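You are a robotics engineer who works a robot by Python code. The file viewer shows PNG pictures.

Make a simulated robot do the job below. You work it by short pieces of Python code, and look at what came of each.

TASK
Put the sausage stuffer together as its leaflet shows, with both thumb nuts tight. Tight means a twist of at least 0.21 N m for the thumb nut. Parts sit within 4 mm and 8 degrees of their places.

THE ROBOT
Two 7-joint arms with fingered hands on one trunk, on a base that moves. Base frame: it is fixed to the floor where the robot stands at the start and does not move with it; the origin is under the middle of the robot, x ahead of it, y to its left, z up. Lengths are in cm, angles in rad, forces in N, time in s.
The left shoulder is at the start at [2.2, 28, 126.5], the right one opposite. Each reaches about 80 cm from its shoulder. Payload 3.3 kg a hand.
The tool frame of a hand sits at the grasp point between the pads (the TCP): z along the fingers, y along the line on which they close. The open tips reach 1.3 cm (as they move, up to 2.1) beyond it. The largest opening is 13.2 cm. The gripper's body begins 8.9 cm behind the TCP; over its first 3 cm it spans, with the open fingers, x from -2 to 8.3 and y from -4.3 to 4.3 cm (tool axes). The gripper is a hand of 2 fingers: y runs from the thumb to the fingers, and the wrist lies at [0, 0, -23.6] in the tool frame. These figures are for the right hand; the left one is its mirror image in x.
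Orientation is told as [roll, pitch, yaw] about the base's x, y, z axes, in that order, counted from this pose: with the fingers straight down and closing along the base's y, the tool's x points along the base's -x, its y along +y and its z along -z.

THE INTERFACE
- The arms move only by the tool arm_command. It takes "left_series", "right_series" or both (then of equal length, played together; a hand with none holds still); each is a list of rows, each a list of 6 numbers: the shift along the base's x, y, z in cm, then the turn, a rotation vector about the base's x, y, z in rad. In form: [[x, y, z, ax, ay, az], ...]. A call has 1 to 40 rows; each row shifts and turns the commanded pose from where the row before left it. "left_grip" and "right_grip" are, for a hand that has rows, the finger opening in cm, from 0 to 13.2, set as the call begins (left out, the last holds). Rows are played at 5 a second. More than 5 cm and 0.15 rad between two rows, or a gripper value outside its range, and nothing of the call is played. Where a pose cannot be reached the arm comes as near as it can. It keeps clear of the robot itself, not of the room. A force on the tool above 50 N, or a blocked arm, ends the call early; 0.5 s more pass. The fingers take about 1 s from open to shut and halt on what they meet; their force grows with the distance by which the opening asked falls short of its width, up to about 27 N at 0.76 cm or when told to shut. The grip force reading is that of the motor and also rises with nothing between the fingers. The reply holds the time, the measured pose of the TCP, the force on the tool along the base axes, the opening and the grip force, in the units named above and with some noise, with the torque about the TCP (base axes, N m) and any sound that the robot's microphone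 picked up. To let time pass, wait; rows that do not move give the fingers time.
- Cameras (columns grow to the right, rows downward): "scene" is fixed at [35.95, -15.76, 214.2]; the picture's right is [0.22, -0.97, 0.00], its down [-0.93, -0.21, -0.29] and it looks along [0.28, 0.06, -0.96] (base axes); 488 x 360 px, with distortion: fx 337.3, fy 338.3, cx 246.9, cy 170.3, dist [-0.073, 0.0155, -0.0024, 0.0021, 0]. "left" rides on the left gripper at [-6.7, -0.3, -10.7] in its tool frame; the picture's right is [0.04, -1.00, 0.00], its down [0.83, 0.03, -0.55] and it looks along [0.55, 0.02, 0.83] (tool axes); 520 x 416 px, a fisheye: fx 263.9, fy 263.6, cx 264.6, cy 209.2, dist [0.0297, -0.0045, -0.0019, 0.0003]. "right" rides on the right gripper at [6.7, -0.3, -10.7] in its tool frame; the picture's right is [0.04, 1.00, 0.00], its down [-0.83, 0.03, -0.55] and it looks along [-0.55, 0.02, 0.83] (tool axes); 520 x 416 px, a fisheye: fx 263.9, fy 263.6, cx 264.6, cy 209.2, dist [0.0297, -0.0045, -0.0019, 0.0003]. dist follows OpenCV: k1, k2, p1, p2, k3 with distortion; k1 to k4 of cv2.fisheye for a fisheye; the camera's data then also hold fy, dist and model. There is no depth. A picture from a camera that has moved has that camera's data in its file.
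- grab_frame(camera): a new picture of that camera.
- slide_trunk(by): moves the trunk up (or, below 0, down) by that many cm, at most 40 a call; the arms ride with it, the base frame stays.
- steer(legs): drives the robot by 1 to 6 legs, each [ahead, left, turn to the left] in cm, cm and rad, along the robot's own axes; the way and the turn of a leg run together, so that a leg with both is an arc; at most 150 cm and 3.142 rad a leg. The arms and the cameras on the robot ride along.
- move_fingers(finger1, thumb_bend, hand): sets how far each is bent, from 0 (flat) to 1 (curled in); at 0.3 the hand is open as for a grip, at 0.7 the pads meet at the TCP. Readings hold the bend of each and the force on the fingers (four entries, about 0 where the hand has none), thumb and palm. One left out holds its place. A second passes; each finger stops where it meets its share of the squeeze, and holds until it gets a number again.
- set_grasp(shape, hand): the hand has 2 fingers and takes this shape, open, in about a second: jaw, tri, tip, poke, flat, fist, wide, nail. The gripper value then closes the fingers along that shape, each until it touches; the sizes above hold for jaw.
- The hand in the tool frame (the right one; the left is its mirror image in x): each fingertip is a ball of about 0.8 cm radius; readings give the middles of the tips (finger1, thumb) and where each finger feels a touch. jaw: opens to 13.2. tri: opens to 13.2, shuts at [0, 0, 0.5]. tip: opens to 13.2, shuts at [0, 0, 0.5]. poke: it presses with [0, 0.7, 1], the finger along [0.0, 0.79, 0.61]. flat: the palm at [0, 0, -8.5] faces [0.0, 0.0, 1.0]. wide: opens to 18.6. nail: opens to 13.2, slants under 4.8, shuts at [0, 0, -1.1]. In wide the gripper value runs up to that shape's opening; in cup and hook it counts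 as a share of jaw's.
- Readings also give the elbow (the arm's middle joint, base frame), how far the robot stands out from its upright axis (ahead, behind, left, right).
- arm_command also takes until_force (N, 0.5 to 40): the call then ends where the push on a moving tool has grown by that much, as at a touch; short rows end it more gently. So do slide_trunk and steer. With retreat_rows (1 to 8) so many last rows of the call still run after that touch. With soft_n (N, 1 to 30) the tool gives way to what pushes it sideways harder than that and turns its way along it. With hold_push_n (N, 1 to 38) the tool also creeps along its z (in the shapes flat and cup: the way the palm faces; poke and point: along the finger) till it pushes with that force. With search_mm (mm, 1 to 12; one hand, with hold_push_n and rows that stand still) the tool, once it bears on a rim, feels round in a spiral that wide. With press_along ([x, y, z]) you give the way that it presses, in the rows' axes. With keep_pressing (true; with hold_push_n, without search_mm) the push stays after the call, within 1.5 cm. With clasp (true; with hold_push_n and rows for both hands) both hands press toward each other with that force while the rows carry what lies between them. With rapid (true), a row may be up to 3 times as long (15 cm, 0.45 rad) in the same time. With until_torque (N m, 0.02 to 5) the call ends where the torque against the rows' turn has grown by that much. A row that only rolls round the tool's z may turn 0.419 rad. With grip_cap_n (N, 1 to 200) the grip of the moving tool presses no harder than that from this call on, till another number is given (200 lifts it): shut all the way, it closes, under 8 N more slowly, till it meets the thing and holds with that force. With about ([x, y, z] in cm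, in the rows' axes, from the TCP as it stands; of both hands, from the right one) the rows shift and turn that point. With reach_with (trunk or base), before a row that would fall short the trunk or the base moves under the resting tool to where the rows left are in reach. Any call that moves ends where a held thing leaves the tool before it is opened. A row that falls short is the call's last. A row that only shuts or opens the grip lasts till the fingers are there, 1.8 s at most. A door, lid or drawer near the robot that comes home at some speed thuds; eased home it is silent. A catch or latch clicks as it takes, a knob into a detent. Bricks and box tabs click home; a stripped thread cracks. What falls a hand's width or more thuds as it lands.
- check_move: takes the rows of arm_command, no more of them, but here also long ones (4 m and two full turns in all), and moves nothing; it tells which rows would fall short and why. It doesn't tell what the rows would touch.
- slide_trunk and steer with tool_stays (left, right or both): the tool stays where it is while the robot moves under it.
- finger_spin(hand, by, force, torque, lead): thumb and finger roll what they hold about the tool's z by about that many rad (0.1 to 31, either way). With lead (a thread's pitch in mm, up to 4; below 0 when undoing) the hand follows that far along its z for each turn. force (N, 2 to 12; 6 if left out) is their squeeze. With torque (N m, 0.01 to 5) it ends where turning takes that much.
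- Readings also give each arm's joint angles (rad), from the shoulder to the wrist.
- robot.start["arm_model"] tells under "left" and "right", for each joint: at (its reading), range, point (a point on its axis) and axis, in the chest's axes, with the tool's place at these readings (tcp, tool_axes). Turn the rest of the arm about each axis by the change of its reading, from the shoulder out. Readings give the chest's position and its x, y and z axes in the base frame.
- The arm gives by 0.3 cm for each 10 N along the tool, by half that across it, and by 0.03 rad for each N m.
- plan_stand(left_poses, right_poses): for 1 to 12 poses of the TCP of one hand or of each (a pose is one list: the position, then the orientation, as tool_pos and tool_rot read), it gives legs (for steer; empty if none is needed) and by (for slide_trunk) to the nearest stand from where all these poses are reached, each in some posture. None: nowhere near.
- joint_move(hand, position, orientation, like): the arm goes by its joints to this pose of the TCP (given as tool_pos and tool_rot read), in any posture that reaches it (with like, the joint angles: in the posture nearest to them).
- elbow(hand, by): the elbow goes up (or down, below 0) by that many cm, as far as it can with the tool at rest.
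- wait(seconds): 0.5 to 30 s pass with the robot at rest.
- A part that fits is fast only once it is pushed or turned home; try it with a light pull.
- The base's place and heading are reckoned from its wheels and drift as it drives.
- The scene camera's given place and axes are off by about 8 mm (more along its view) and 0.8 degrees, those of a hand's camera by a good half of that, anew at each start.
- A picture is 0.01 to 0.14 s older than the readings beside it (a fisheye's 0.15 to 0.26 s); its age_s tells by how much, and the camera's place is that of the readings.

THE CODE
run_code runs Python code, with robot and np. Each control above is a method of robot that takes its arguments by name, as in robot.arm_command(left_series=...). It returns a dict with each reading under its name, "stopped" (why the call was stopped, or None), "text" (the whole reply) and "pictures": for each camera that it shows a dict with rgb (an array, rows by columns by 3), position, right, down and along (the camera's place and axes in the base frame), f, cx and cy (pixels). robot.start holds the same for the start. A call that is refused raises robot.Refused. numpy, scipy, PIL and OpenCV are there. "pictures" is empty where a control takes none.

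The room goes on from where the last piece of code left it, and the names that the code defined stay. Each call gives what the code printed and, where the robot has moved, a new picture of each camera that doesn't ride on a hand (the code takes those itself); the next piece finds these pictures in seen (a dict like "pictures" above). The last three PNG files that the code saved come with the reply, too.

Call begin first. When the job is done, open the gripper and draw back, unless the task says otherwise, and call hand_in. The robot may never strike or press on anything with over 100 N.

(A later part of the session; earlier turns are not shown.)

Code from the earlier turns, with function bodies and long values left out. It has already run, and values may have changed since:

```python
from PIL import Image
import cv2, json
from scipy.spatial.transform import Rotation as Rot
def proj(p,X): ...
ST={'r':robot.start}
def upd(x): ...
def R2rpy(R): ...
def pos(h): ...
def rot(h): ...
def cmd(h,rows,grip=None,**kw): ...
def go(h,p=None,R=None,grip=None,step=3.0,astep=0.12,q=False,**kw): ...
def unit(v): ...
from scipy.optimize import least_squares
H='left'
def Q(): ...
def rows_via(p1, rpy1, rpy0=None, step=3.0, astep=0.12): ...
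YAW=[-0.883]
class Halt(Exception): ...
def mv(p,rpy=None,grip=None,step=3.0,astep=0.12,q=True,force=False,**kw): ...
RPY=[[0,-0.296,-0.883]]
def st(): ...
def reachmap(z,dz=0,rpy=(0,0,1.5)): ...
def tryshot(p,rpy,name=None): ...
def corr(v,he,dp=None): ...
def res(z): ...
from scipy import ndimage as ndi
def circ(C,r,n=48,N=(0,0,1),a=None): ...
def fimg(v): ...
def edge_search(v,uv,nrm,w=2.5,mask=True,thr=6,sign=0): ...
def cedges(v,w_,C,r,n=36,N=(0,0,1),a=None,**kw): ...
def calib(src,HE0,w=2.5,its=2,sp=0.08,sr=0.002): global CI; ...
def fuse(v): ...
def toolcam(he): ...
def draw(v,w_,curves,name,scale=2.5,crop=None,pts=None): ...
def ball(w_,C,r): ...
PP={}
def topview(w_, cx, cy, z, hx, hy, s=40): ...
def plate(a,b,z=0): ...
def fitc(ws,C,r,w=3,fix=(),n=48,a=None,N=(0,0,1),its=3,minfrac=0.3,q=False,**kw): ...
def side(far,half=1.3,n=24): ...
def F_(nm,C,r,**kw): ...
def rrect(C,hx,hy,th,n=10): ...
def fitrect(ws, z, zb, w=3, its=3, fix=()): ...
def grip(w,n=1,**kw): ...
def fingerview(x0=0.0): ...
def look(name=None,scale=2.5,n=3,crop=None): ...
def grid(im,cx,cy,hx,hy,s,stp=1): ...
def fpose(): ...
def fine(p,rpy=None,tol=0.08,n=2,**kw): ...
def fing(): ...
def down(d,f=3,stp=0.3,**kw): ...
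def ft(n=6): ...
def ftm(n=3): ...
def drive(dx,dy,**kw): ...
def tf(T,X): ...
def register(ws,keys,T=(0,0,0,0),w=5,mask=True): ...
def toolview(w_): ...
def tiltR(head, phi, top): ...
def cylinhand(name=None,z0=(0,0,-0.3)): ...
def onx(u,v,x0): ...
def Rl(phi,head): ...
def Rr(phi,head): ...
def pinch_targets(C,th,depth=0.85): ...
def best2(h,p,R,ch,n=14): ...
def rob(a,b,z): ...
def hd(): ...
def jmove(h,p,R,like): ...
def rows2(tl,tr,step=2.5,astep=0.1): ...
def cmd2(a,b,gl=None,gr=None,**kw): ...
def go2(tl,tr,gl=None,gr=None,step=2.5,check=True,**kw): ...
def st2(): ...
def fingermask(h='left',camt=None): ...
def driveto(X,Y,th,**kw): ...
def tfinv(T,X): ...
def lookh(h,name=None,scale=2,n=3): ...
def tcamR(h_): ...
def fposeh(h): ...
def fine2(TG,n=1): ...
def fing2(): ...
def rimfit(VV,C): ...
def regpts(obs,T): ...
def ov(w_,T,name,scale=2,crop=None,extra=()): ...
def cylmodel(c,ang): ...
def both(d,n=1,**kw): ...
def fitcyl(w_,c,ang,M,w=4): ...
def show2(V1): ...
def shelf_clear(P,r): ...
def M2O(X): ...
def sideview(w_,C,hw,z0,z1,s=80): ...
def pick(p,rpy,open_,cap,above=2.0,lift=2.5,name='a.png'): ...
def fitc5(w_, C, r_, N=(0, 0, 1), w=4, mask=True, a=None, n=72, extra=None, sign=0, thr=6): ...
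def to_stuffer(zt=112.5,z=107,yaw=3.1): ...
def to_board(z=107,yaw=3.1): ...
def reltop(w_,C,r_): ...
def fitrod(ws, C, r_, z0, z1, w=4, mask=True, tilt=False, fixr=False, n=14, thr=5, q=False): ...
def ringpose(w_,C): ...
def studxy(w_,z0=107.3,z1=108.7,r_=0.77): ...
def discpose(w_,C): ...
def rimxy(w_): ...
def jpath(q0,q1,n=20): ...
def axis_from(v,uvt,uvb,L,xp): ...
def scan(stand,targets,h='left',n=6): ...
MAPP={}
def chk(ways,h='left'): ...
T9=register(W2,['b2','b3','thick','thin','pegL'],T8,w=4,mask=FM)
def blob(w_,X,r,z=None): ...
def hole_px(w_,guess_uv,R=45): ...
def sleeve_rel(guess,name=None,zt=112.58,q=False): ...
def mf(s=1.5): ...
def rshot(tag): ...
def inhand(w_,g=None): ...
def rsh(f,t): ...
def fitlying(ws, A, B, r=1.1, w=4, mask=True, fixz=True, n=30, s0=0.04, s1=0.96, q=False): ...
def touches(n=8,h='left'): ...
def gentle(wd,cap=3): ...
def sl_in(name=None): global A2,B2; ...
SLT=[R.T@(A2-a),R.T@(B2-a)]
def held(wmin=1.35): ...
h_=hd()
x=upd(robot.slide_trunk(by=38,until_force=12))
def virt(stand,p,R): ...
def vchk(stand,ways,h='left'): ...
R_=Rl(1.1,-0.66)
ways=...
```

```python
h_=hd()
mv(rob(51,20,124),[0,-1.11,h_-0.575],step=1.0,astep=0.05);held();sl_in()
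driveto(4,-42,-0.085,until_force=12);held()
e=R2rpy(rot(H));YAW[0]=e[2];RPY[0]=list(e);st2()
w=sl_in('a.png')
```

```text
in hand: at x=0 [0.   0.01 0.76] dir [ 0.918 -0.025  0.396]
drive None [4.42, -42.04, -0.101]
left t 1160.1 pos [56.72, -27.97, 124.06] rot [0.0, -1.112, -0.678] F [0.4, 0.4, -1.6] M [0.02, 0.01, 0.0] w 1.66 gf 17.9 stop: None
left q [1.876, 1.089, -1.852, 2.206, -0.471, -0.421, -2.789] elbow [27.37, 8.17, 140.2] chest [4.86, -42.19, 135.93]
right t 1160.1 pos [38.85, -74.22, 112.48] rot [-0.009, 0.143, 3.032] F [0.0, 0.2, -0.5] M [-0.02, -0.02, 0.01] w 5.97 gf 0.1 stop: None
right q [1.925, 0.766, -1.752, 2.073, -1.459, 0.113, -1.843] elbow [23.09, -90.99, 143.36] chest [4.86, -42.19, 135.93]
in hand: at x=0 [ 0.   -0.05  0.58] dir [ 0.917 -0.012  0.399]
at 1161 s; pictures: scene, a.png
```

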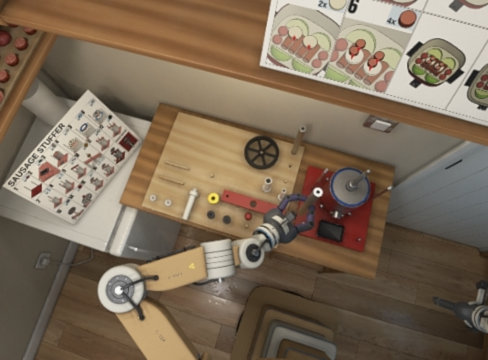

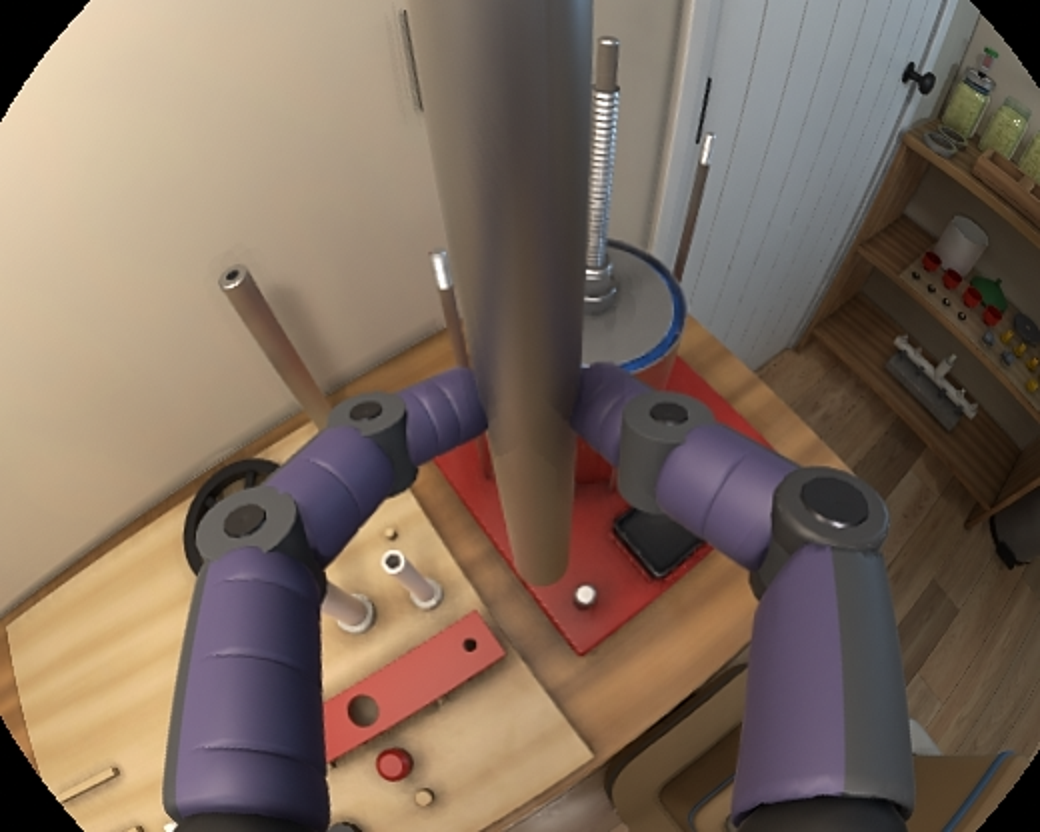

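```python
for k,v in MAPP.items(): PP[k]=v
obs=[(w,'b2',(363,710)),(w,'b3',(469,645)),(w,'thin',(393,561)),(w,'pegL',(585,595)),(w,'SB',(232,276)),(w,'RL',(438,256)),(w,'RR',(709,136)),(w,'SP',(609,42))]
TT=regpts(obs,T9);RLo=M2O(MAPP['RL']);print(RLo,M2O(MAPP['RR']),M2O(MAPP['SP']))
def Rcam_r(phi,az): return Rr(phi,az)
def obs_pose(X,az,dist,phi=1.2,up=8.0):
    # right TCP so that the camera is dist away (level) from X and 'up' above it
    R_=Rr(phi,az);c=np.array(X,float)+[-dist*np.cos(az),-dist*np.sin(az),up];return c-R_@[6.7,-0.3,-10.7],R_
p_,R_=obs_pose(RLo,0.65,22,1.15,9);print(p_,p_-23.6*R_[:,2])
chk([([48,-62,116],Rr(0.7,0.3)),(p_,R_)],'right')
```

```text
T [-1.071 -1.335 -0.015 -0.019] [ 0.3 -0.   0.1 -1.4 -0.9 -0.8  2.   0.9 -2.7 -0.3  0.3  0.5  0.6 -0.1 -0.4  0.3 -0.1]
[ 69.282 -32.845 117.182] [ 68.192 -52.448 117.132] [ 68.605 -42.734 125.132]
[ 57.546 -42.144 115.696] [ 40.397 -55.18  125.336]
every row is in reach
at 1161 s; pictures: scene
```

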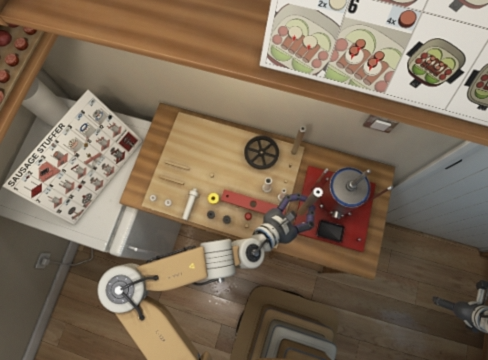

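```python
AZ=-0.68;PH=1.14;RS=[0,-PH,AZ]
mv([60,-28,130],RS,step=0.8);held()
mv([70.4,-30.5,130],RS,step=0.8);held()
go('right',[48,-62,116],Rr(0.7,0.3),grip=5,until_force=4,q=True);go('right',p_,R_,until_force=4)
upd(robot.wait(seconds=0.5));wl=sl_in('a.png');wr=lookh('right','b.png',2)
```

```text
right t 1182.7 pos [57.45, -41.89, 115.84] rot [0.01, 1.153, -2.48] F [-1.2, -0.6, 0.4] M [-0.04, 0.01, 0.03] w 4.93 gf 0.0 stop: None
in hand: at x=0 [ 0.   -0.07  0.68] dir [ 0.925 -0.008  0.38 ]
at 1184 s; pictures: scene, a.png, b.png
```

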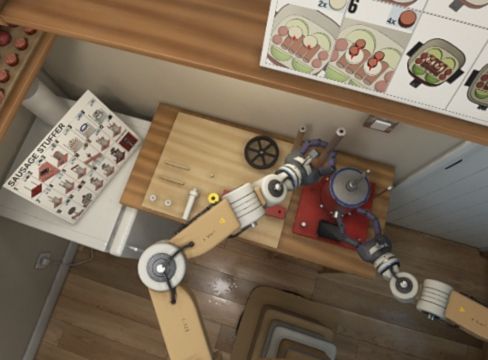

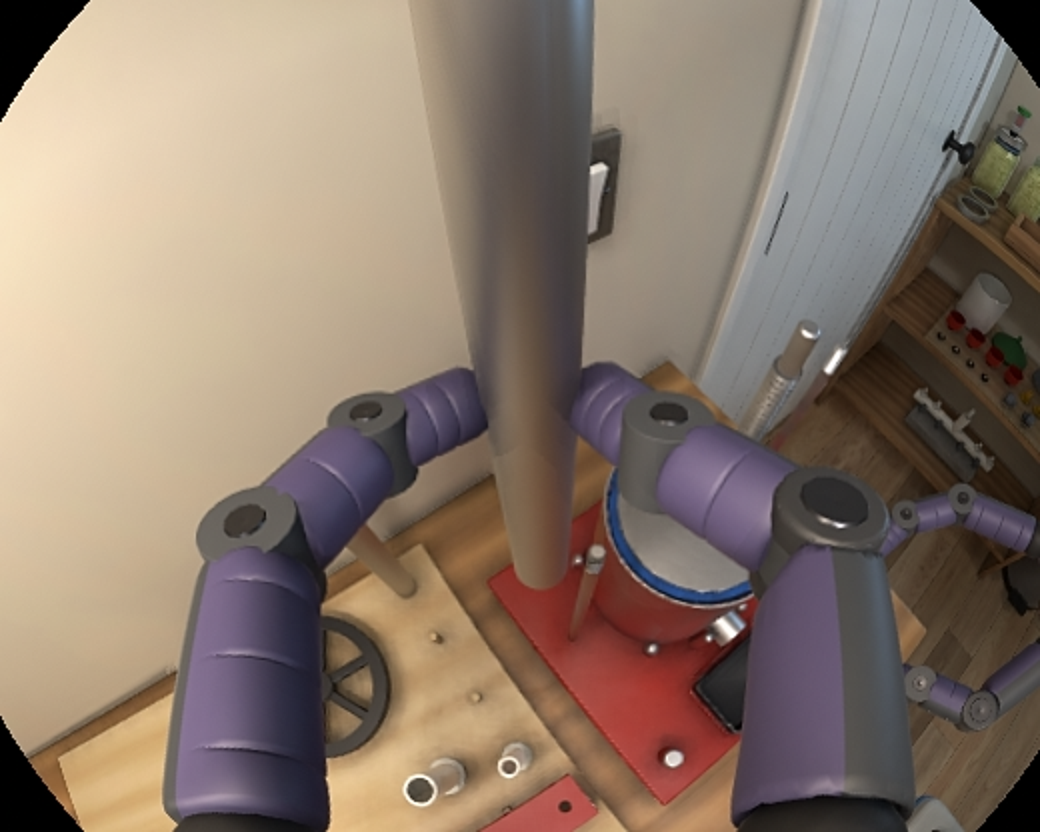

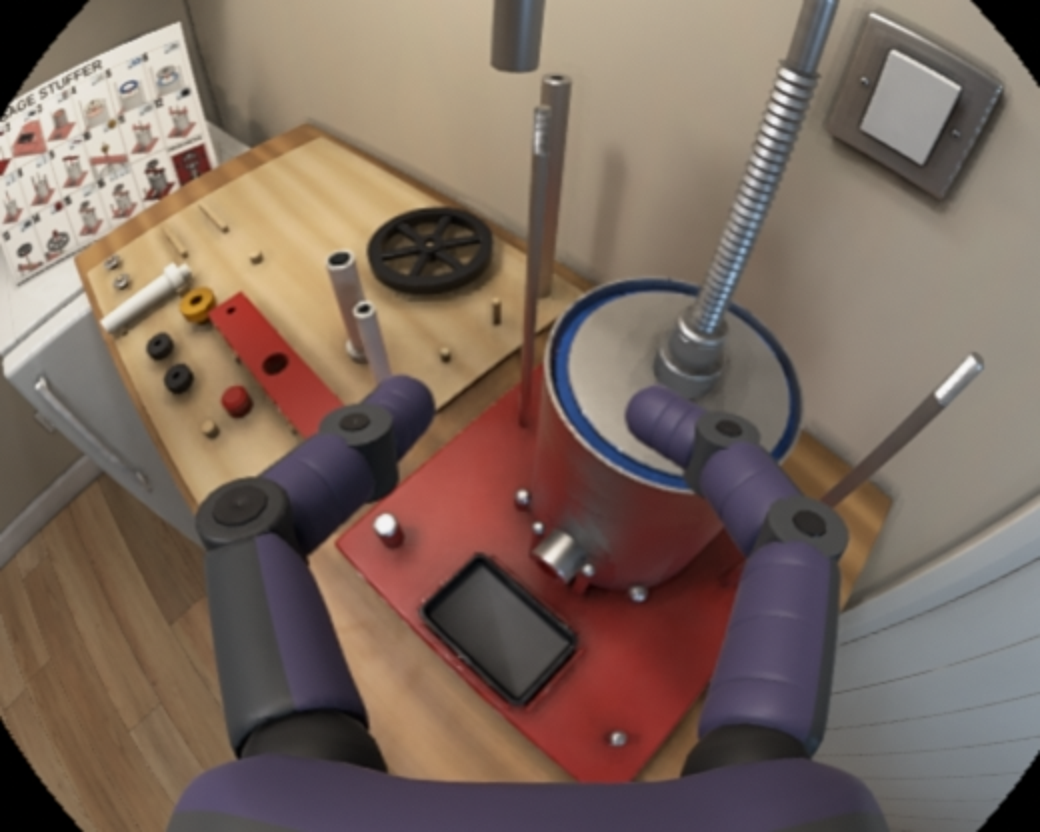

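```python
p_,R_=obs_pose(RLo,0.85,21,1.25,11.5);print(p_);chk([(p_,R_)],'right')
go('right',p_,R_,until_force=4,step=1.5)
upd(robot.wait(seconds=0.5));wr=lookh('right','b.png',2);wl=look()
FML=fingermask()
def both_fit(wl,wr,S,Rd,name='a.png',zb=119.0):
    # S: sleeve (x,y) near its lower end, Rd: rod (x,y)
    s_=fitrod([wl,wr],S,1.1,zb+0.6,zb+7,w=5,mask=False,tilt=True,fixr=True,n=14,thr=3)
    zm=zb+3.8;Sb=np.array([s_[0]+s_[3]*(zb-zm),s_[1]+s_[4]*(zb-zm),zb])
    return Sb,s_[3:]
a,R=fpose();ax=[a+R@t for t in SLT];u=unit(ax[1]-ax[0]);c0=a+R@np.array([0,-0.05,0.68]);bot=c0+u*11.1;print(c0,u,bot)
Sb,tl=both_fit(wl,wr,bot[:2],RLo,zb=bot[2]);print(Sb,tl)
r_=fitrod([wl,wr],RLo,0.385,108,116.5,w=3,mask=False,fixr=True)
ims=[]
for w_ in (wl,wr):
    c=proj(w_,RLo[None])[0].astype(int);cr=(c[0]-55,max(0,c[1]-80),c[0]+45,max(0,c[1]-80)+130)
    ims.append(draw(w_,w_,[circ(Sb,1.1),circ(Sb+[tl[0]*6,tl[1]*6,6],1.1),circ([r_[0],r_[1],117.18],0.385,n=16),circ([r_[0],r_[1],110],0.385,n=16)],None,7,crop=cr))
Image.fromarray(np.hstack(ims)).save('a.png')
```

```text
[ 60.955 -42.779 118.95 ]
every row is in reach
right t 1187.1 pos [61.03, -43.08, 119.09] rot [-0.016, 1.251, -2.308] F [0.2, 0.4, 0.8] M [0.0, -0.03, 0.0] w 4.93 gf 0.0 stop: None
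[ 70.891 -30.788 129.604] [-0.042  0.021 -0.999] [ 70.426 -30.559 118.516]
rod [ 70.684 -30.727   1.1     0.015   0.003] [26, 12] 0.37
[ 70.625 -30.738 118.516] [0.015 0.003]
rod [ 69.235 -32.506   0.385   0.      0.   ] [28, 6] 0.16
at 1189 s; pictures: scene, b.png, a.png
```

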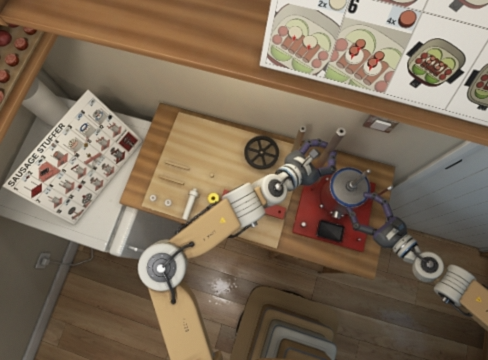

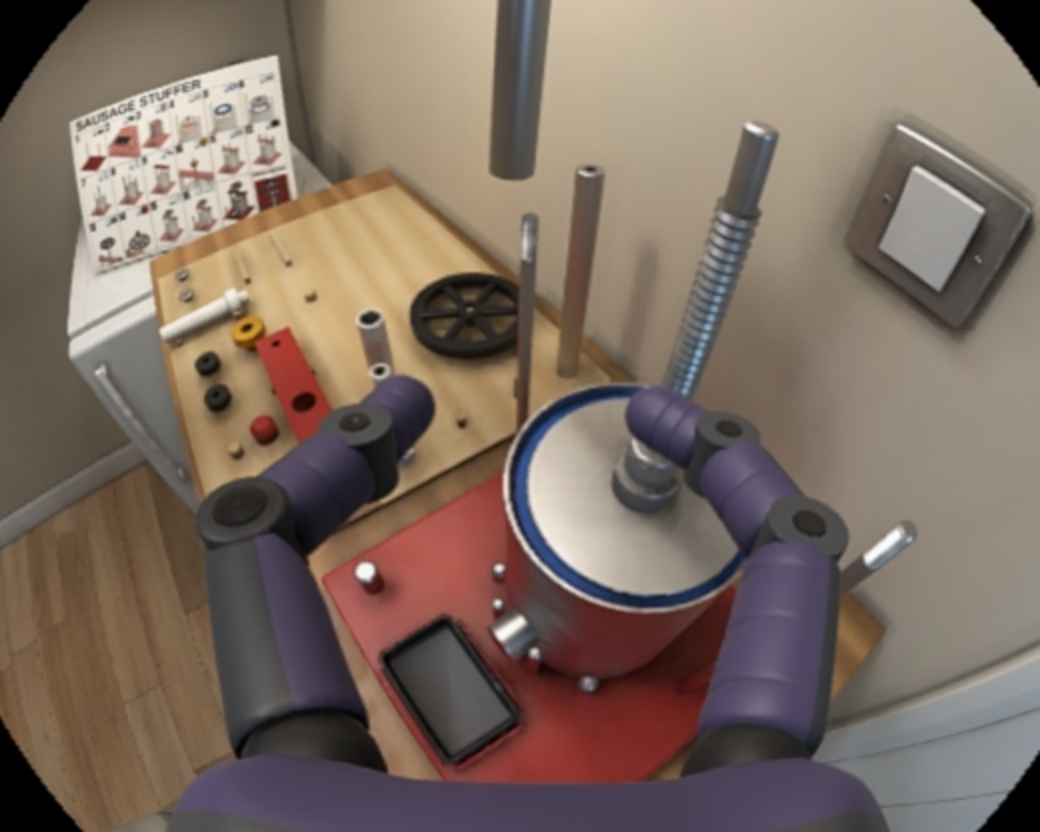

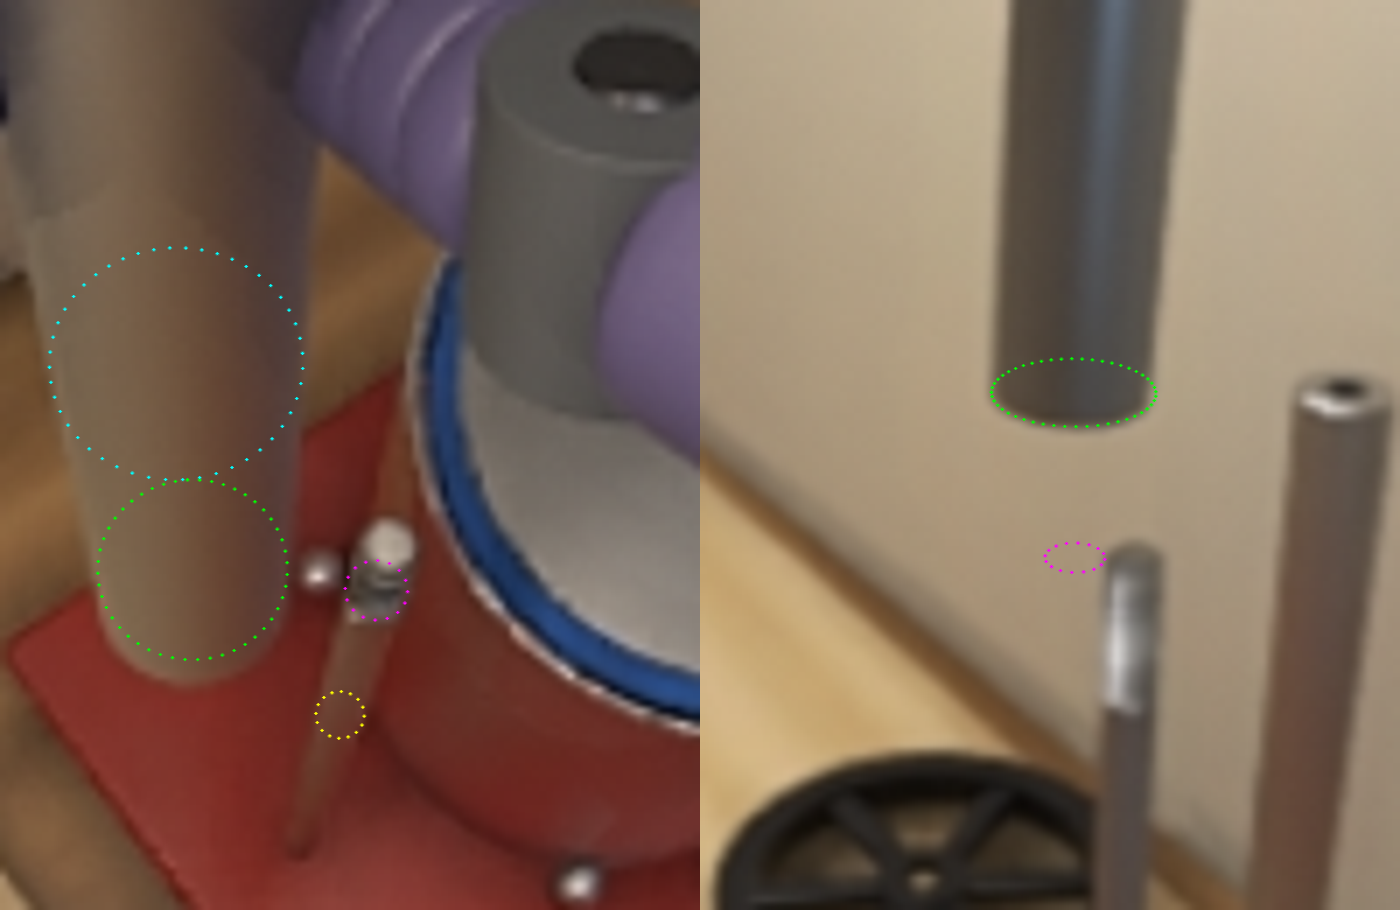

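```python
def lat_fit(w_,C,r_,z0,z1,tilt=False,w=6,n=14,thr=3,scan=0.0,mask=False):
    # sideways place (and sideways lean) of an upright cylinder in one view; the range stays as given
    C=np.array(C[:2],float);d=unit(np.r_[C-w_['position'][:2],0])[:2];e1=np.array([-d[1],d[0]]);zs=np.linspace(z0,z1,n);t=np.zeros(3)
    def sil(t):
        A=np.c_[C+np.outer(t[0]+t[1]*(zs-z0),e1),zs];dd=A[:,:2]-w_['position'][:2];L=np.linalg.norm(dd,axis=1)[:,None];u=dd/L;nn=np.c_[-u[:,1],u[:,0]];rr=r_+t[2];s_=rr/L;c_=np.sqrt(1-s_**2)
        return np.r_[A+np.c_[rr*(c_*nn-s_*u),0*zs],A+np.c_[rr*(-c_*nn-s_*u),0*zs]]
    def nrm(P_):
        uv=proj(w_,P_);tt=proj(w_,P_+[0,0,0.02])-uv;tt/=np.linalg.norm(tt,axis=1)[:,None];return uv,np.c_[tt[:,1],-tt[:,0]]
    if scan:
        g=np.asarray(w_['rgb']).astype(float);sc_=[];ss=np.arange(-scan,scan,0.03)
        for s_ in ss:
            uv,nr=nrm(sil([s_,0,0]));f=lambda P:np.stack([ndi.map_coordinates(g[...,k],[P[:,1],P[:,0]],order=1) for k in range(3)],1)
            e=np.linalg.norm(f(uv+nr)-f(uv-nr),axis=1);sc_.append(np.sqrt(np.median(e[:n])*np.median(e[n:])))
        t[0]=ss[int(np.argmax(sc_))];w=2
    free=[0,2]+([1] if tilt else [])
    for ww in (w,2,1.5):
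        uv,nr=nrm(sil(t));e,ok=edge_search(w_,uv,nr,w=ww,mask=mask,thr=thr);ok=np.tile(ok[:n]&ok[n:],2)
        def rs(x):
            y=t.copy();y[free]=x;return np.r_[((proj(w_,sil(y))-e)*nr).sum(1)[ok],y*0.05]
        so=least_squares(rs,t[free],loss='cauchy',f_scale=0.5);t[free]=so.x
    return C+t[0]*e1,e1,t[1],t[2],int(ok.sum()),np.median(np.abs(so.fun))
def align(Sg,Rg,zb,name='a.png',zr=(104,112),zrr=(110,116.6)):
    wl=look();wr=lookh('right');M_=[];o=[];tl=[];ims=[]
    for w_,zz,hh in ((wl,zr,6),(wr,zrr,7)):
        s_=lat_fit(w_,Sg,1.1,zb+0.4,zb+hh,tilt=True,scan=0.9);r_=lat_fit(w_,Rg,0.385,*zz,scan=0.9)
        # offset of the sleeve from the plane through camera and rod
        dr=unit(np.r_[r_[0]-w_['position'][:2],0])[:2];e1=np.array([-dr[1],dr[0]]);off=(s_[0]-0.4*s_[2]*s_[1]-r_[0])@e1
        print(f'  off {off:.3f} lean {s_[2]:.3f} dr {s_[3]:.2f} {r_[3]:.2f} n {s_[4]} {r_[4]} mad {s_[5]:.2f} {r_[5]:.2f}',s_[0],r_[0]);M_.append(e1);o.append(off);tl.append(s_[2])
        c=proj(w_,np.array([[Rg[0],Rg[1],117.2]]))[0].astype(int);cr=(c[0]-50,max(0,c[1]-65),c[0]+50,max(0,c[1]-65)+130)
        ims.append(draw(w_,w_,[circ([*s_[0],zb],1.1,n=24),circ([*(s_[0]+hh*s_[2]*s_[1]),zb+hh],1.1,n=24),circ([*r_[0],117.18],0.385,n=12),circ([*r_[0],zz[0]],0.385,n=12)],None,7,crop=cr))
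    Image.fromarray(np.hstack(ims)).save(name);M_=np.array(M_);d=np.linalg.solve(M_,o);t=np.linalg.solve(M_,tl);print('sleeve - rod',d.round(3),'lean',t.round(3));return d,t
d,t=align([70.6,-30.7],RLo,118.5)
```

```text
off 2.105 lean 0.006 dr 0.02 0.01 n 24 28 mad 0.09 0.15 [ 70.598 -30.703] [ 69.405 -32.771]
  off 0.930 lean -0.048 dr -0.05 0.00 n 28 24 mad 0.06 0.13 [ 70.612 -30.71 ] [ 69.659 -33.163]
sleeve - rod [0.94  2.467] lean [ 0.031 -0.038]
at 1190 s; pictures: scene, a.png
```

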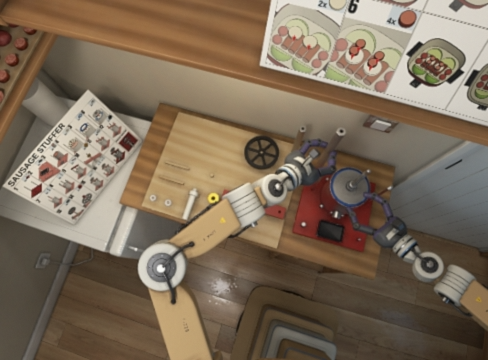

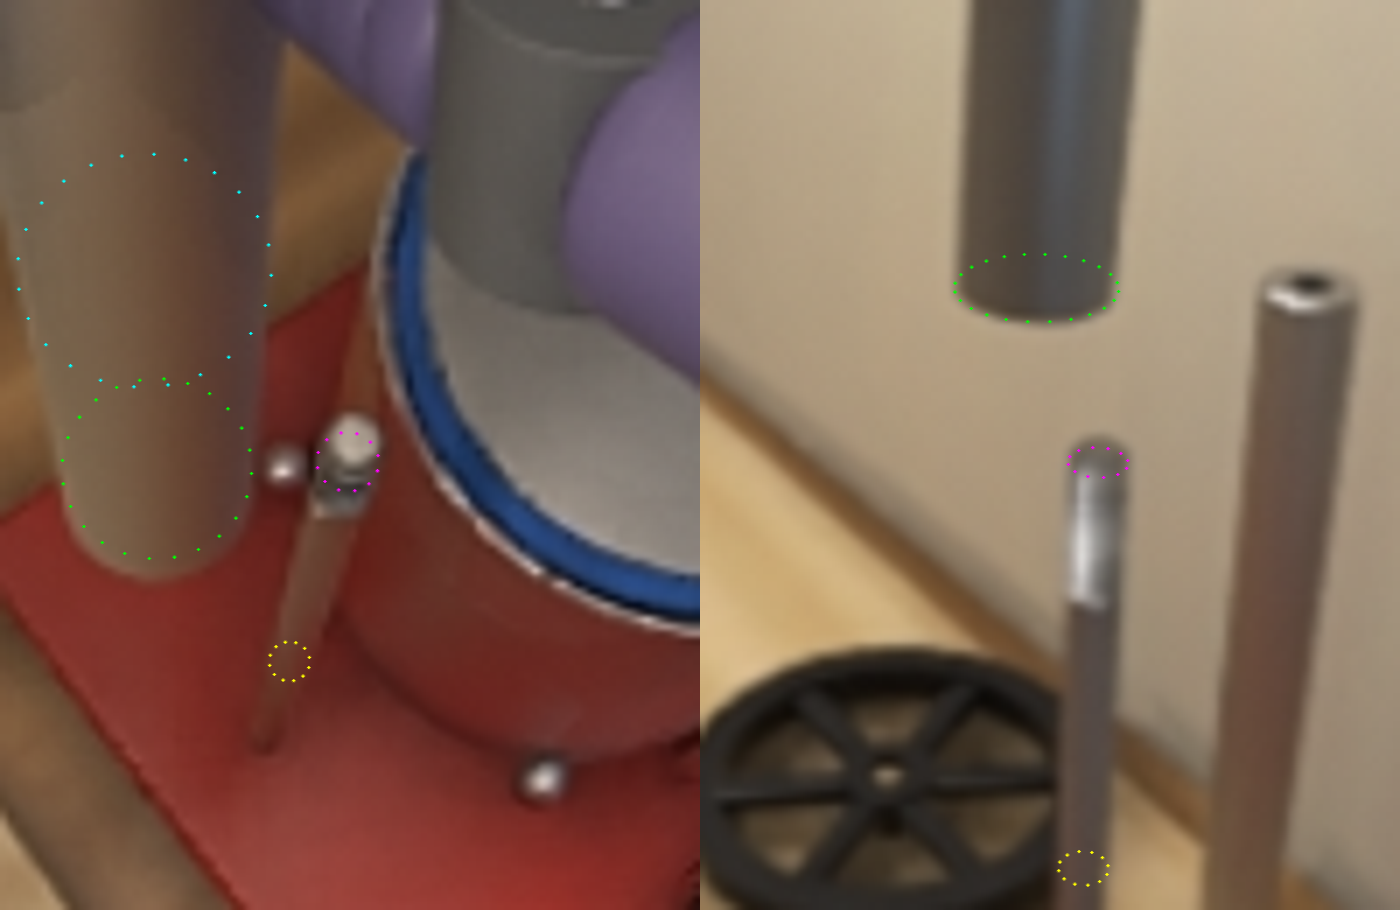

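```python
def nudge(d,t=None,dz=0.0,L=11.3,n=None):
    rv=np.zeros(3) if t is None else np.cross([t[0],t[1],1],[0,0,1.]);sh=np.r_[-np.array(d),dz]-np.cross(rv,[0,0,-L])
    n=n or int(max(1,np.ceil(np.linalg.norm(sh)/0.5)));x=cmd(H,[list(sh/n)+list(rv/n)]*n);held();return x
RLo=np.array([69.66,-32.98,117.18])
nudge(d,t,-0.3)
d,t=align(RLo,RLo,118.2);print(fpose()[0],R2rpy(fpose()[1]),Q())
```

```text
off -0.213 lean 0.020 dr -0.01 0.00 n 26 12 mad 0.14 0.10 [ 69.532 -33.14 ] [ 69.66 -32.98]
  off 0.034 lean -0.004 dr -0.03 -0.01 n 28 28 mad 0.04 0.18 [ 69.737 -33.047] [ 69.762 -33.069]
sleeve - rod [-0.168 -0.139] lean [0.017 0.013]
[ 69.264 -32.532 129.606] [-0.034 -1.18  -0.65 ] [ 1.85   0.747 -1.806  1.618 -0.387 -0.175 -2.838]
at 1193 s; pictures: scene, a.png
```

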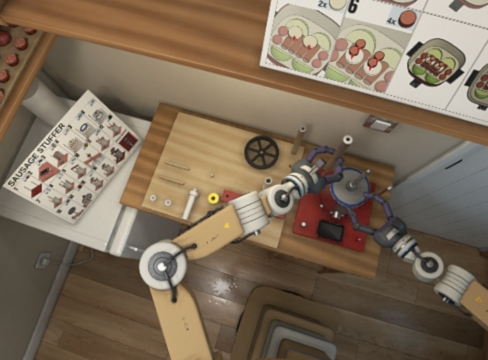

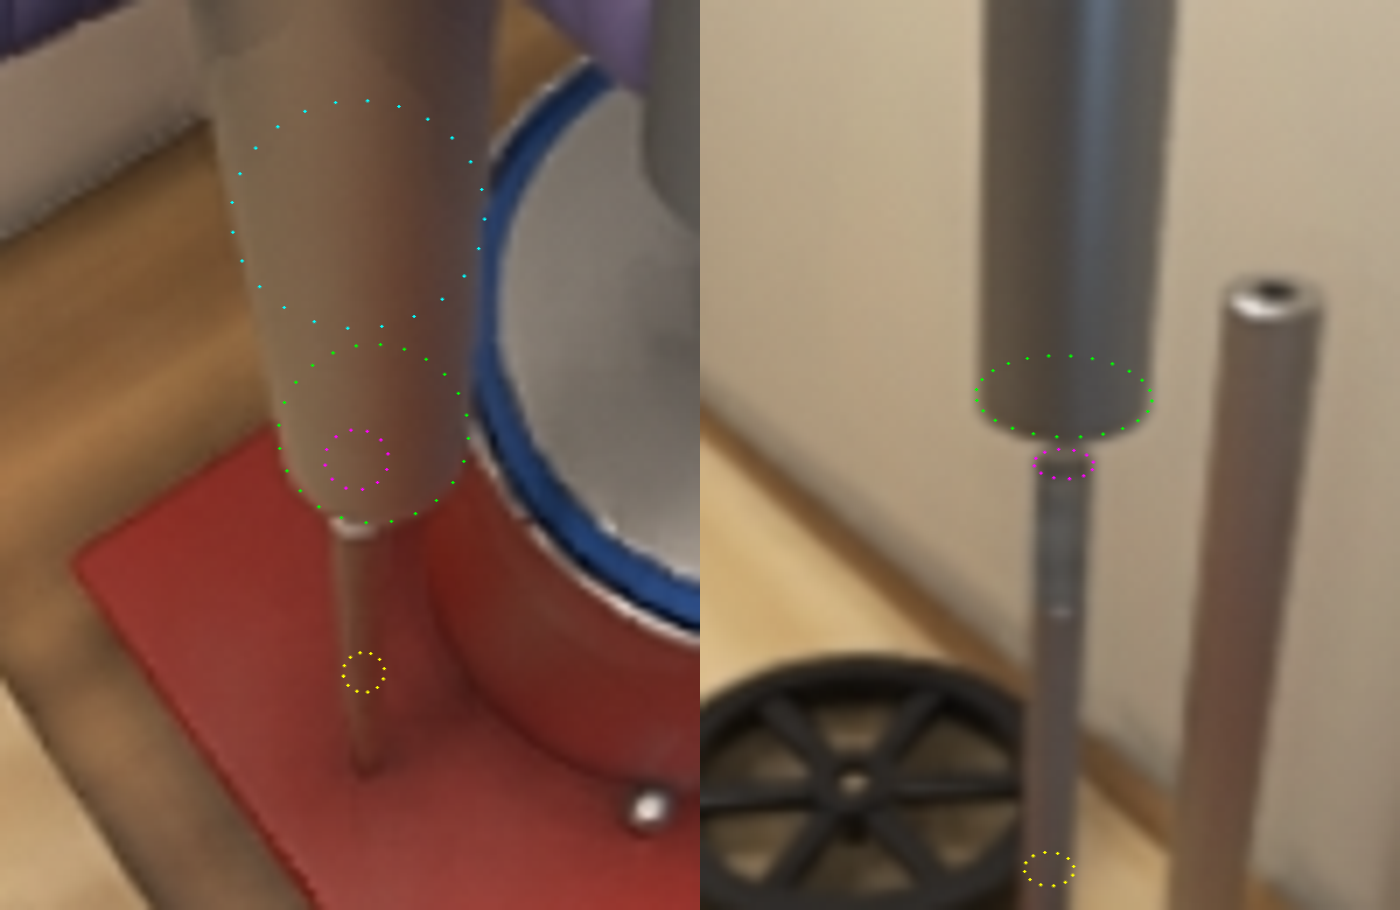

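```python
nudge(d,t,-0.5)
d,t=align(RLo,RLo,117.7);print(fpose()[0],R2rpy(fpose()[1]))
if np.linalg.norm(d)>0.07:
    nudge(0.7*d);d,t=align(RLo,RLo,117.7);print(fpose()[0],R2rpy(fpose()[1]))
```

```text
off -0.086 lean 0.000 dr 0.00 -0.08 n 20 18 mad 0.38 0.14 [ 69.66 -32.98] [ 69.712 -32.911]
  off -0.019 lean 0.001 dr -0.04 -0.01 n 28 28 mad 0.04 0.17 [ 69.776 -33.081] [ 69.762 -33.069]
sleeve - rod [-0.042 -0.076] lean [-0.001  0.001]
[ 69.242 -32.53  129.212] [ 0.022 -1.185 -0.701]
  off -0.128 lean 0.008 dr 0.05 -0.10 n 22 16 mad 0.24 0.23 [ 69.675 -32.961] [ 69.751 -32.862]
  off 0.023 lean -0.000 dr -0.04 -0.01 n 28 28 mad 0.07 0.19 [ 69.746 -33.055] [ 69.763 -33.07 ]
sleeve - rod [-0.104 -0.083] lean [0.005 0.006]
[ 69.268 -32.441 129.139] [ 0.023 -1.185 -0.7  ]
at 1196 s; pictures: scene, a.png
```

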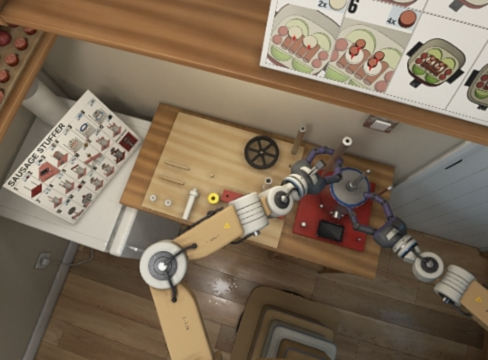

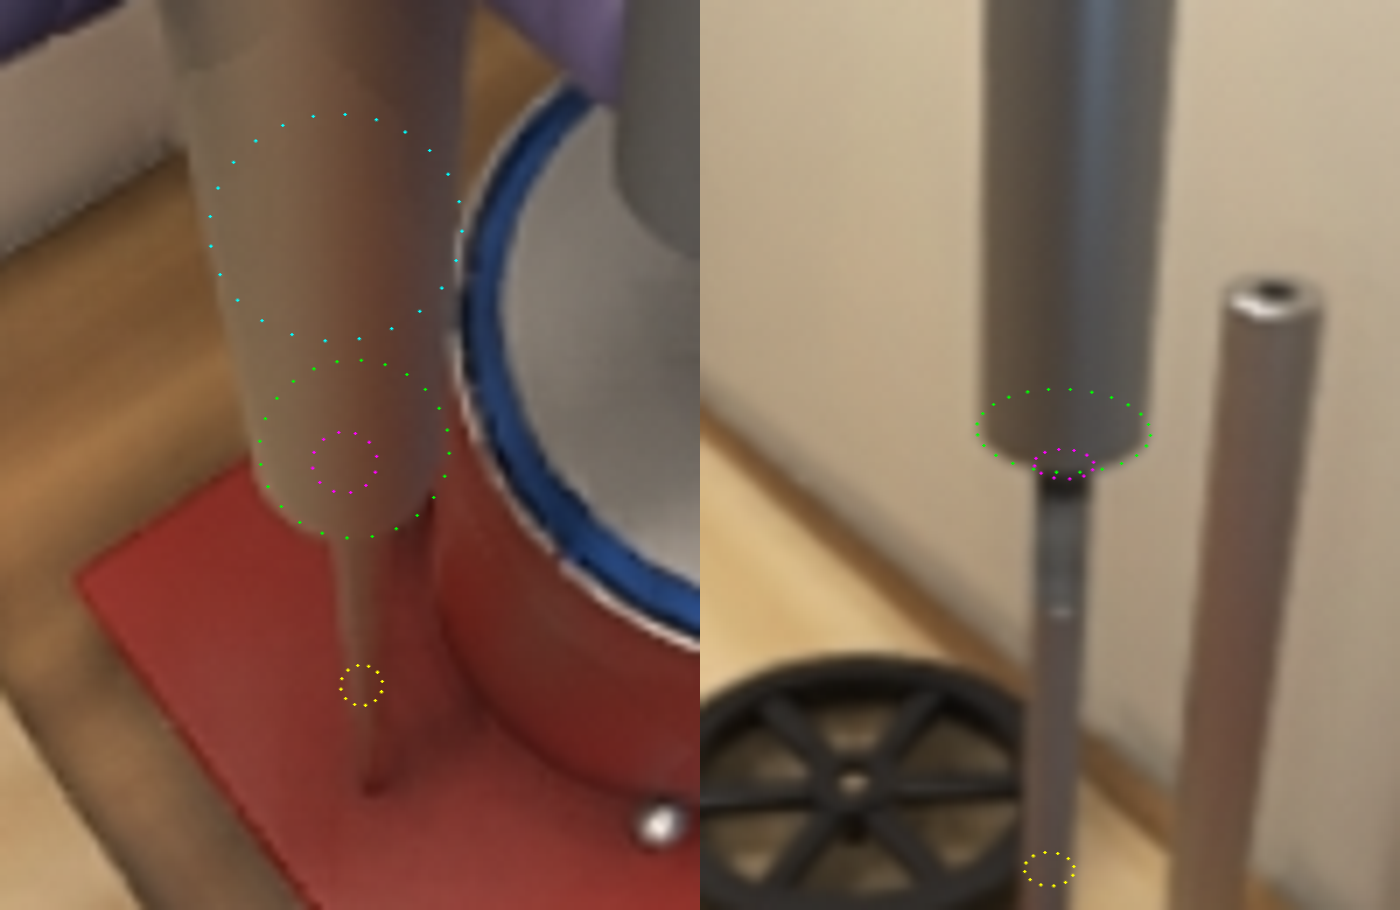

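```python
def strips(Rg,z0=98,z1=124,name='a.png',hs=('left','right')):
    ims=[]
    for h in hs:
        w_=lookh(h);im=sideview(w_,Rg,2.2,z0,z1,s=50).astype(float)
        im=cv2.resize(im,None,fx=2.5,fy=0.8,interpolation=cv2.INTER_CUBIC);im=np.clip(255*(np.clip(im,0,255)/200)**0.8,0,255).astype(np.uint8)
        for off in (-1.1,-0.385,0.385,1.1):
            k=int(round((2.2+off)*125))
            for y_ in range(0,im.shape[0],40): cv2.line(im,(k,y_),(k,y_+6),(0,255,255))
        ims.append(im)
    Image.fromarray(np.hstack(ims)).save(name)
strips(RLo)
```

```text
at 1197 s; pictures: scene, a.png
```

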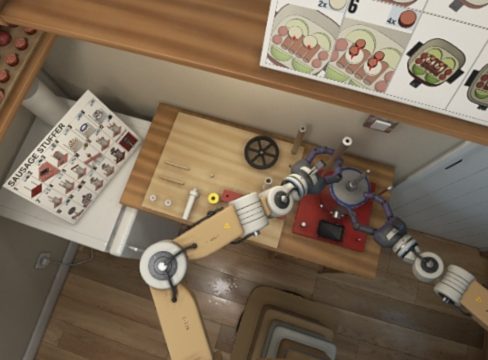

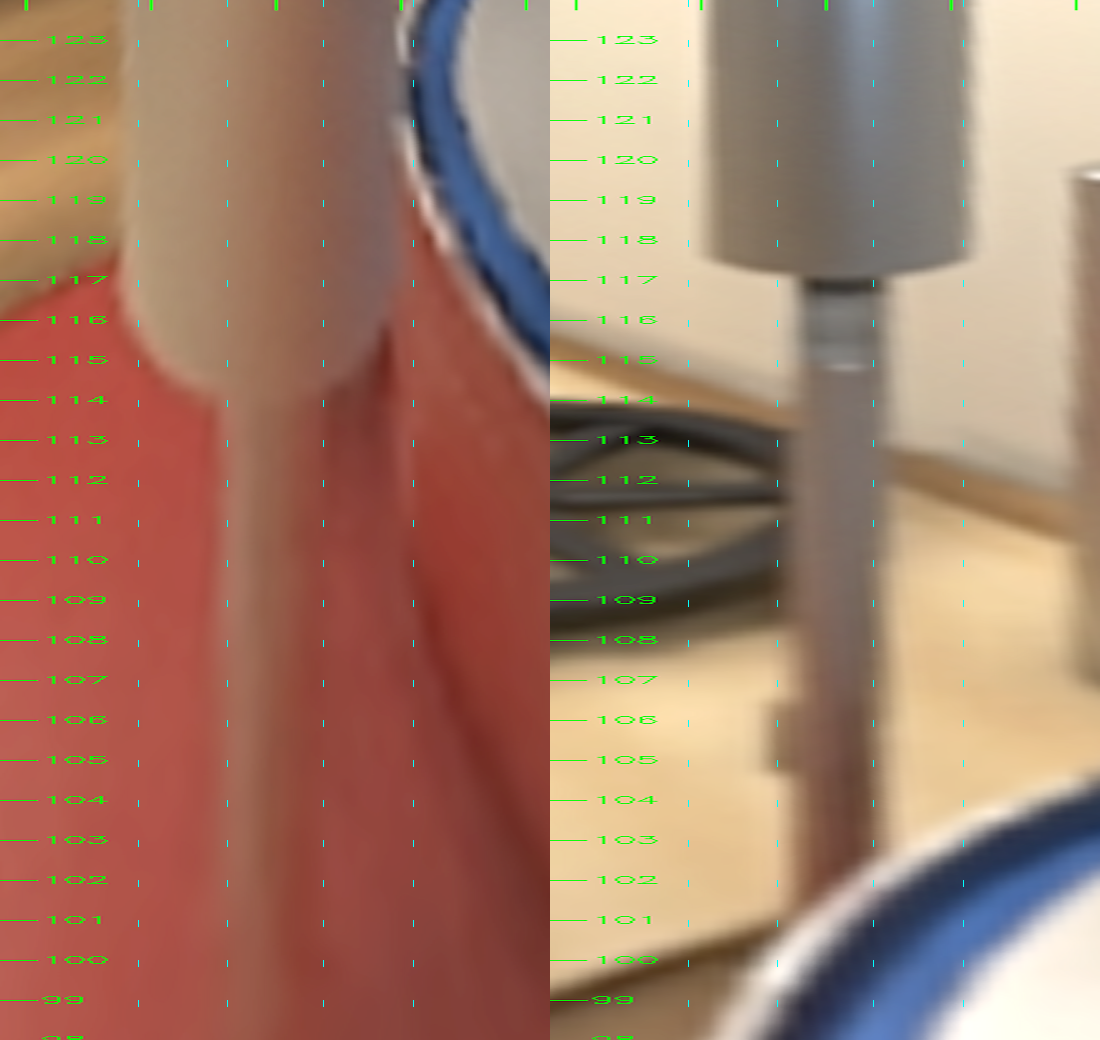

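```python
down(2.4,2.5,0.15);mf(0.7);strips(RLo)
```

```text
down None [ 69.26  -32.499 126.718] [-0.5, -0.5, -1.9] [0.04, 0.0, 0.02]
F [-0.1, 0.07, -1.77] ff 16.8 16.9 w 1.66 z [69.39, -32.46, 126.71] [[0.0, 1.04, 0.59], [0.02, -1.04, 0.39]]
at 1202 s; pictures: scene, a.png
```

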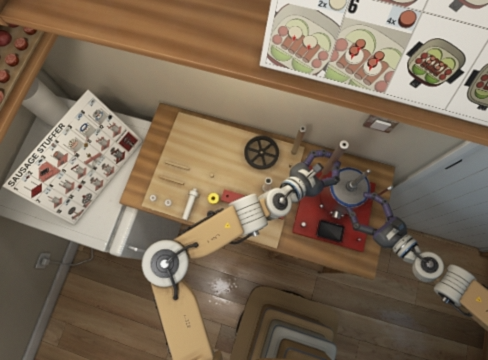

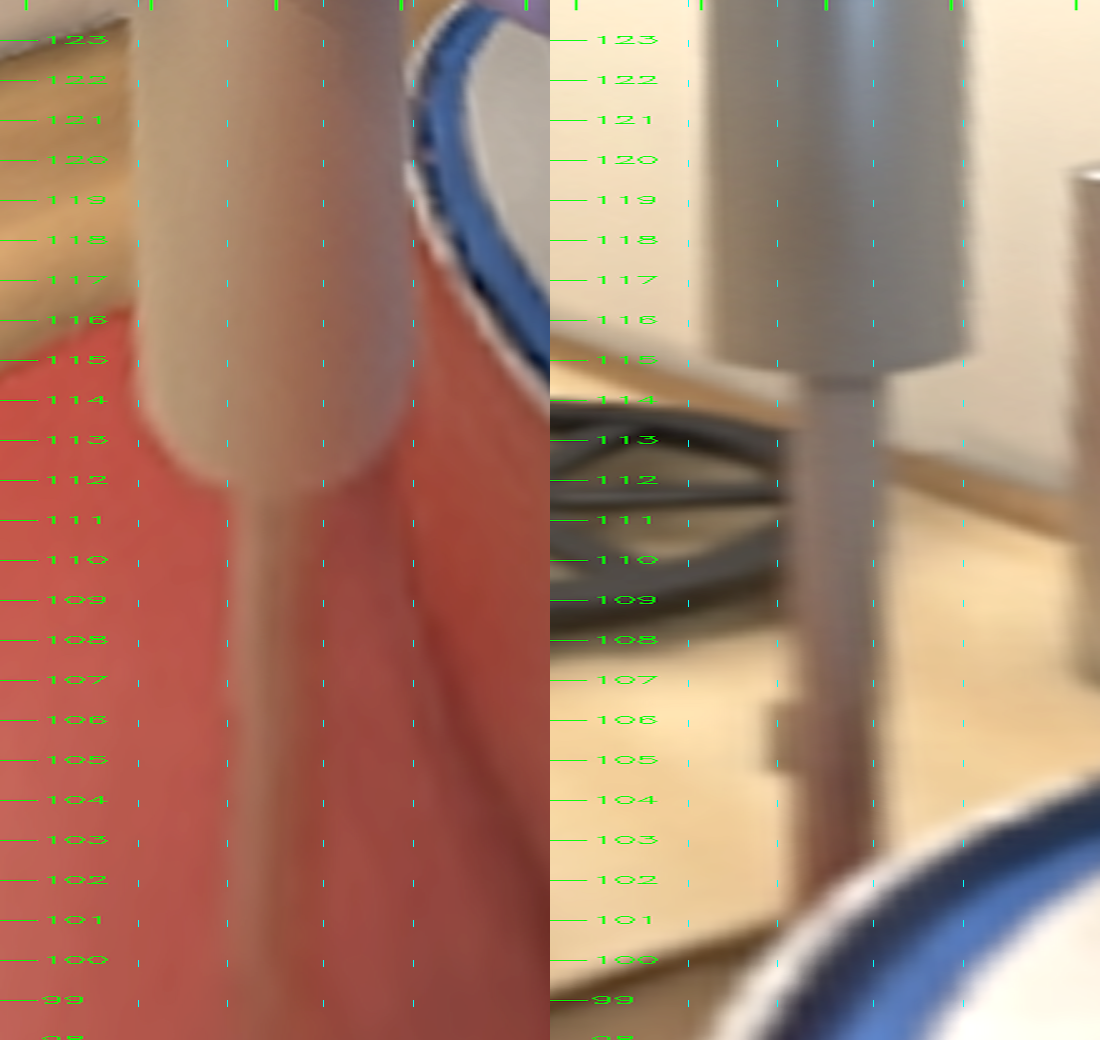

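```python
pr=pos('right');go('right',pr+[-8,-9,0],None,until_force=4,q=True)
def slide_down(ztarget,seg=4.0,f=3.5,W=1.75):
    while True:
        z_=fpose()[0][2];d=min(seg,z_-ztarget)
        if d<0.1: return None
        F=np.array(ST['r'].get('left_mean force',[0,0,0]));lat=F[:2]*0.04*(np.linalg.norm(F[:2])>0.7);lat=np.clip(lat,-0.15,0.15);n=int(np.ceil(d/0.5))
        x=cmd(H,[[lat[0]/n,lat[1]/n,-d/n,0,0,0]]*n,until_force=f);s_=x['stopped'];F=mf(0.7);print('   q',Q().round(2),s_ and s_[:90]);held()
        if s_: return s_
slide_down(110)
w=look('a.png',2)
```

```text
F [0.29, -0.18, -1.88] ff 15.9 15.8 w 1.62 z [69.34, -32.65, 122.74] [[-0.02, 1.0, 0.56], [-0.01, -1.0, 0.42]]
   q [ 1.7   0.75 -1.85  1.62 -0.22 -0.24 -2.96] None
F [-0.29, -0.21, -1.67] ff 15.9 16.8 w 1.62 z [69.27, -32.55, 118.8] [[0.01, 0.97, 0.5], [0.06, -1.03, 0.39]]
   q [ 1.63  0.73 -1.94  1.59 -0.08 -0.25 -3.01] None
F [0.01, -0.06, -1.77] ff 16.5 16.4 w 1.62 z [69.12, -32.58, 114.79] [[-0.02, 1.06, 0.55], [0.0, -1.02, 0.41]]
   q [ 1.57  0.69 -2.02  1.53  0.06 -0.26 -3.04] None
F [-1.27, 0.16, -2.06] ff 16.3 17.3 w 1.66 z [69.31, -32.7, 110.83] [[0.0, 0.89, 0.45], [0.0, -1.14, 0.4]]
   q [ 1.5   0.63 -2.12  1.44  0.19 -0.24 -3.04] None
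F [-0.71, -0.48, -1.66] ff 16.3 17.0 w 1.66 z [69.31, -32.48, 109.81] [[-0.02, 0.92, 0.55], [-0.08, -1.03, 0.43]]
   q [ 1.49  0.62 -2.13  1.42  0.22 -0.23 -3.04] None
at 1222 s; pictures: scene, a.png
```

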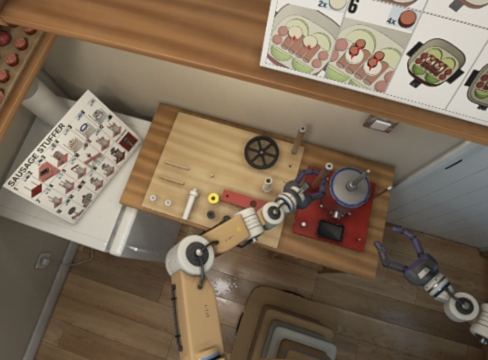

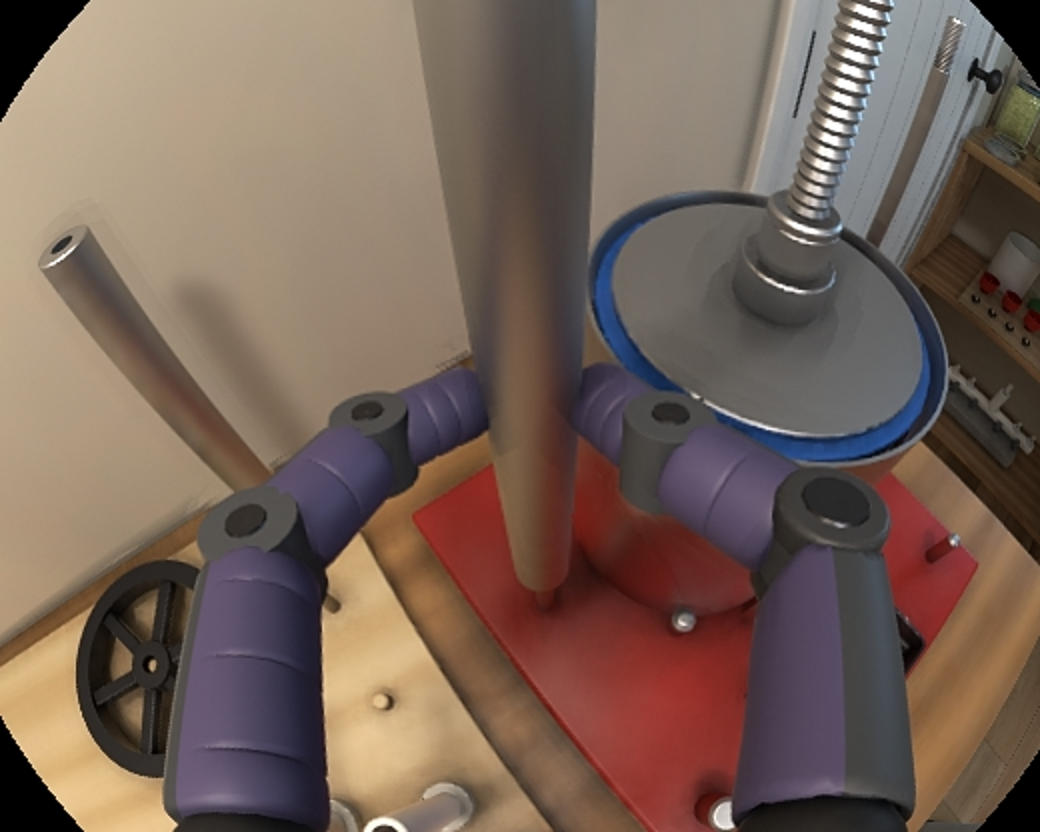

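```python
x=upd(robot.slide_trunk(by=-5.3,until_force=3.5));print(x['stopped']);mf(0.7);held();print(Q())
chk([(pos(H)+[0,0,-2],rot(H))])
down(2.2,3,0.2);mf(0.7);w=look('a.png',2)
```

```text
None
F [0.07, -1.89, -1.51] ff 15.9 17.3 w 1.69 z [69.23, -32.4, 104.62] [[-0.02, 0.78, 0.4], [-0.04, -1.09, 0.45]]
[ 1.513  0.614 -2.178  1.428  0.241 -0.241 -3.016]
every row is in reach
down stopped in row 9 (left hand): the force on the tool changed by as much as was asked; the commanded pose now lies on the row's line, as far along as the tool got [ 69.18  -32.534 103.363] [0.0, 0.1, 0.4] [0.02, 0.0, 0.02]
F [0.55, -0.23, -0.41] ff 16.1 15.9 w 1.67 z [69.14, -32.5, 103.43] [[-0.02, 0.86, 0.43], [-0.03, -1.09, 0.38]]
at 1230 s; pictures: scene, a.png
```

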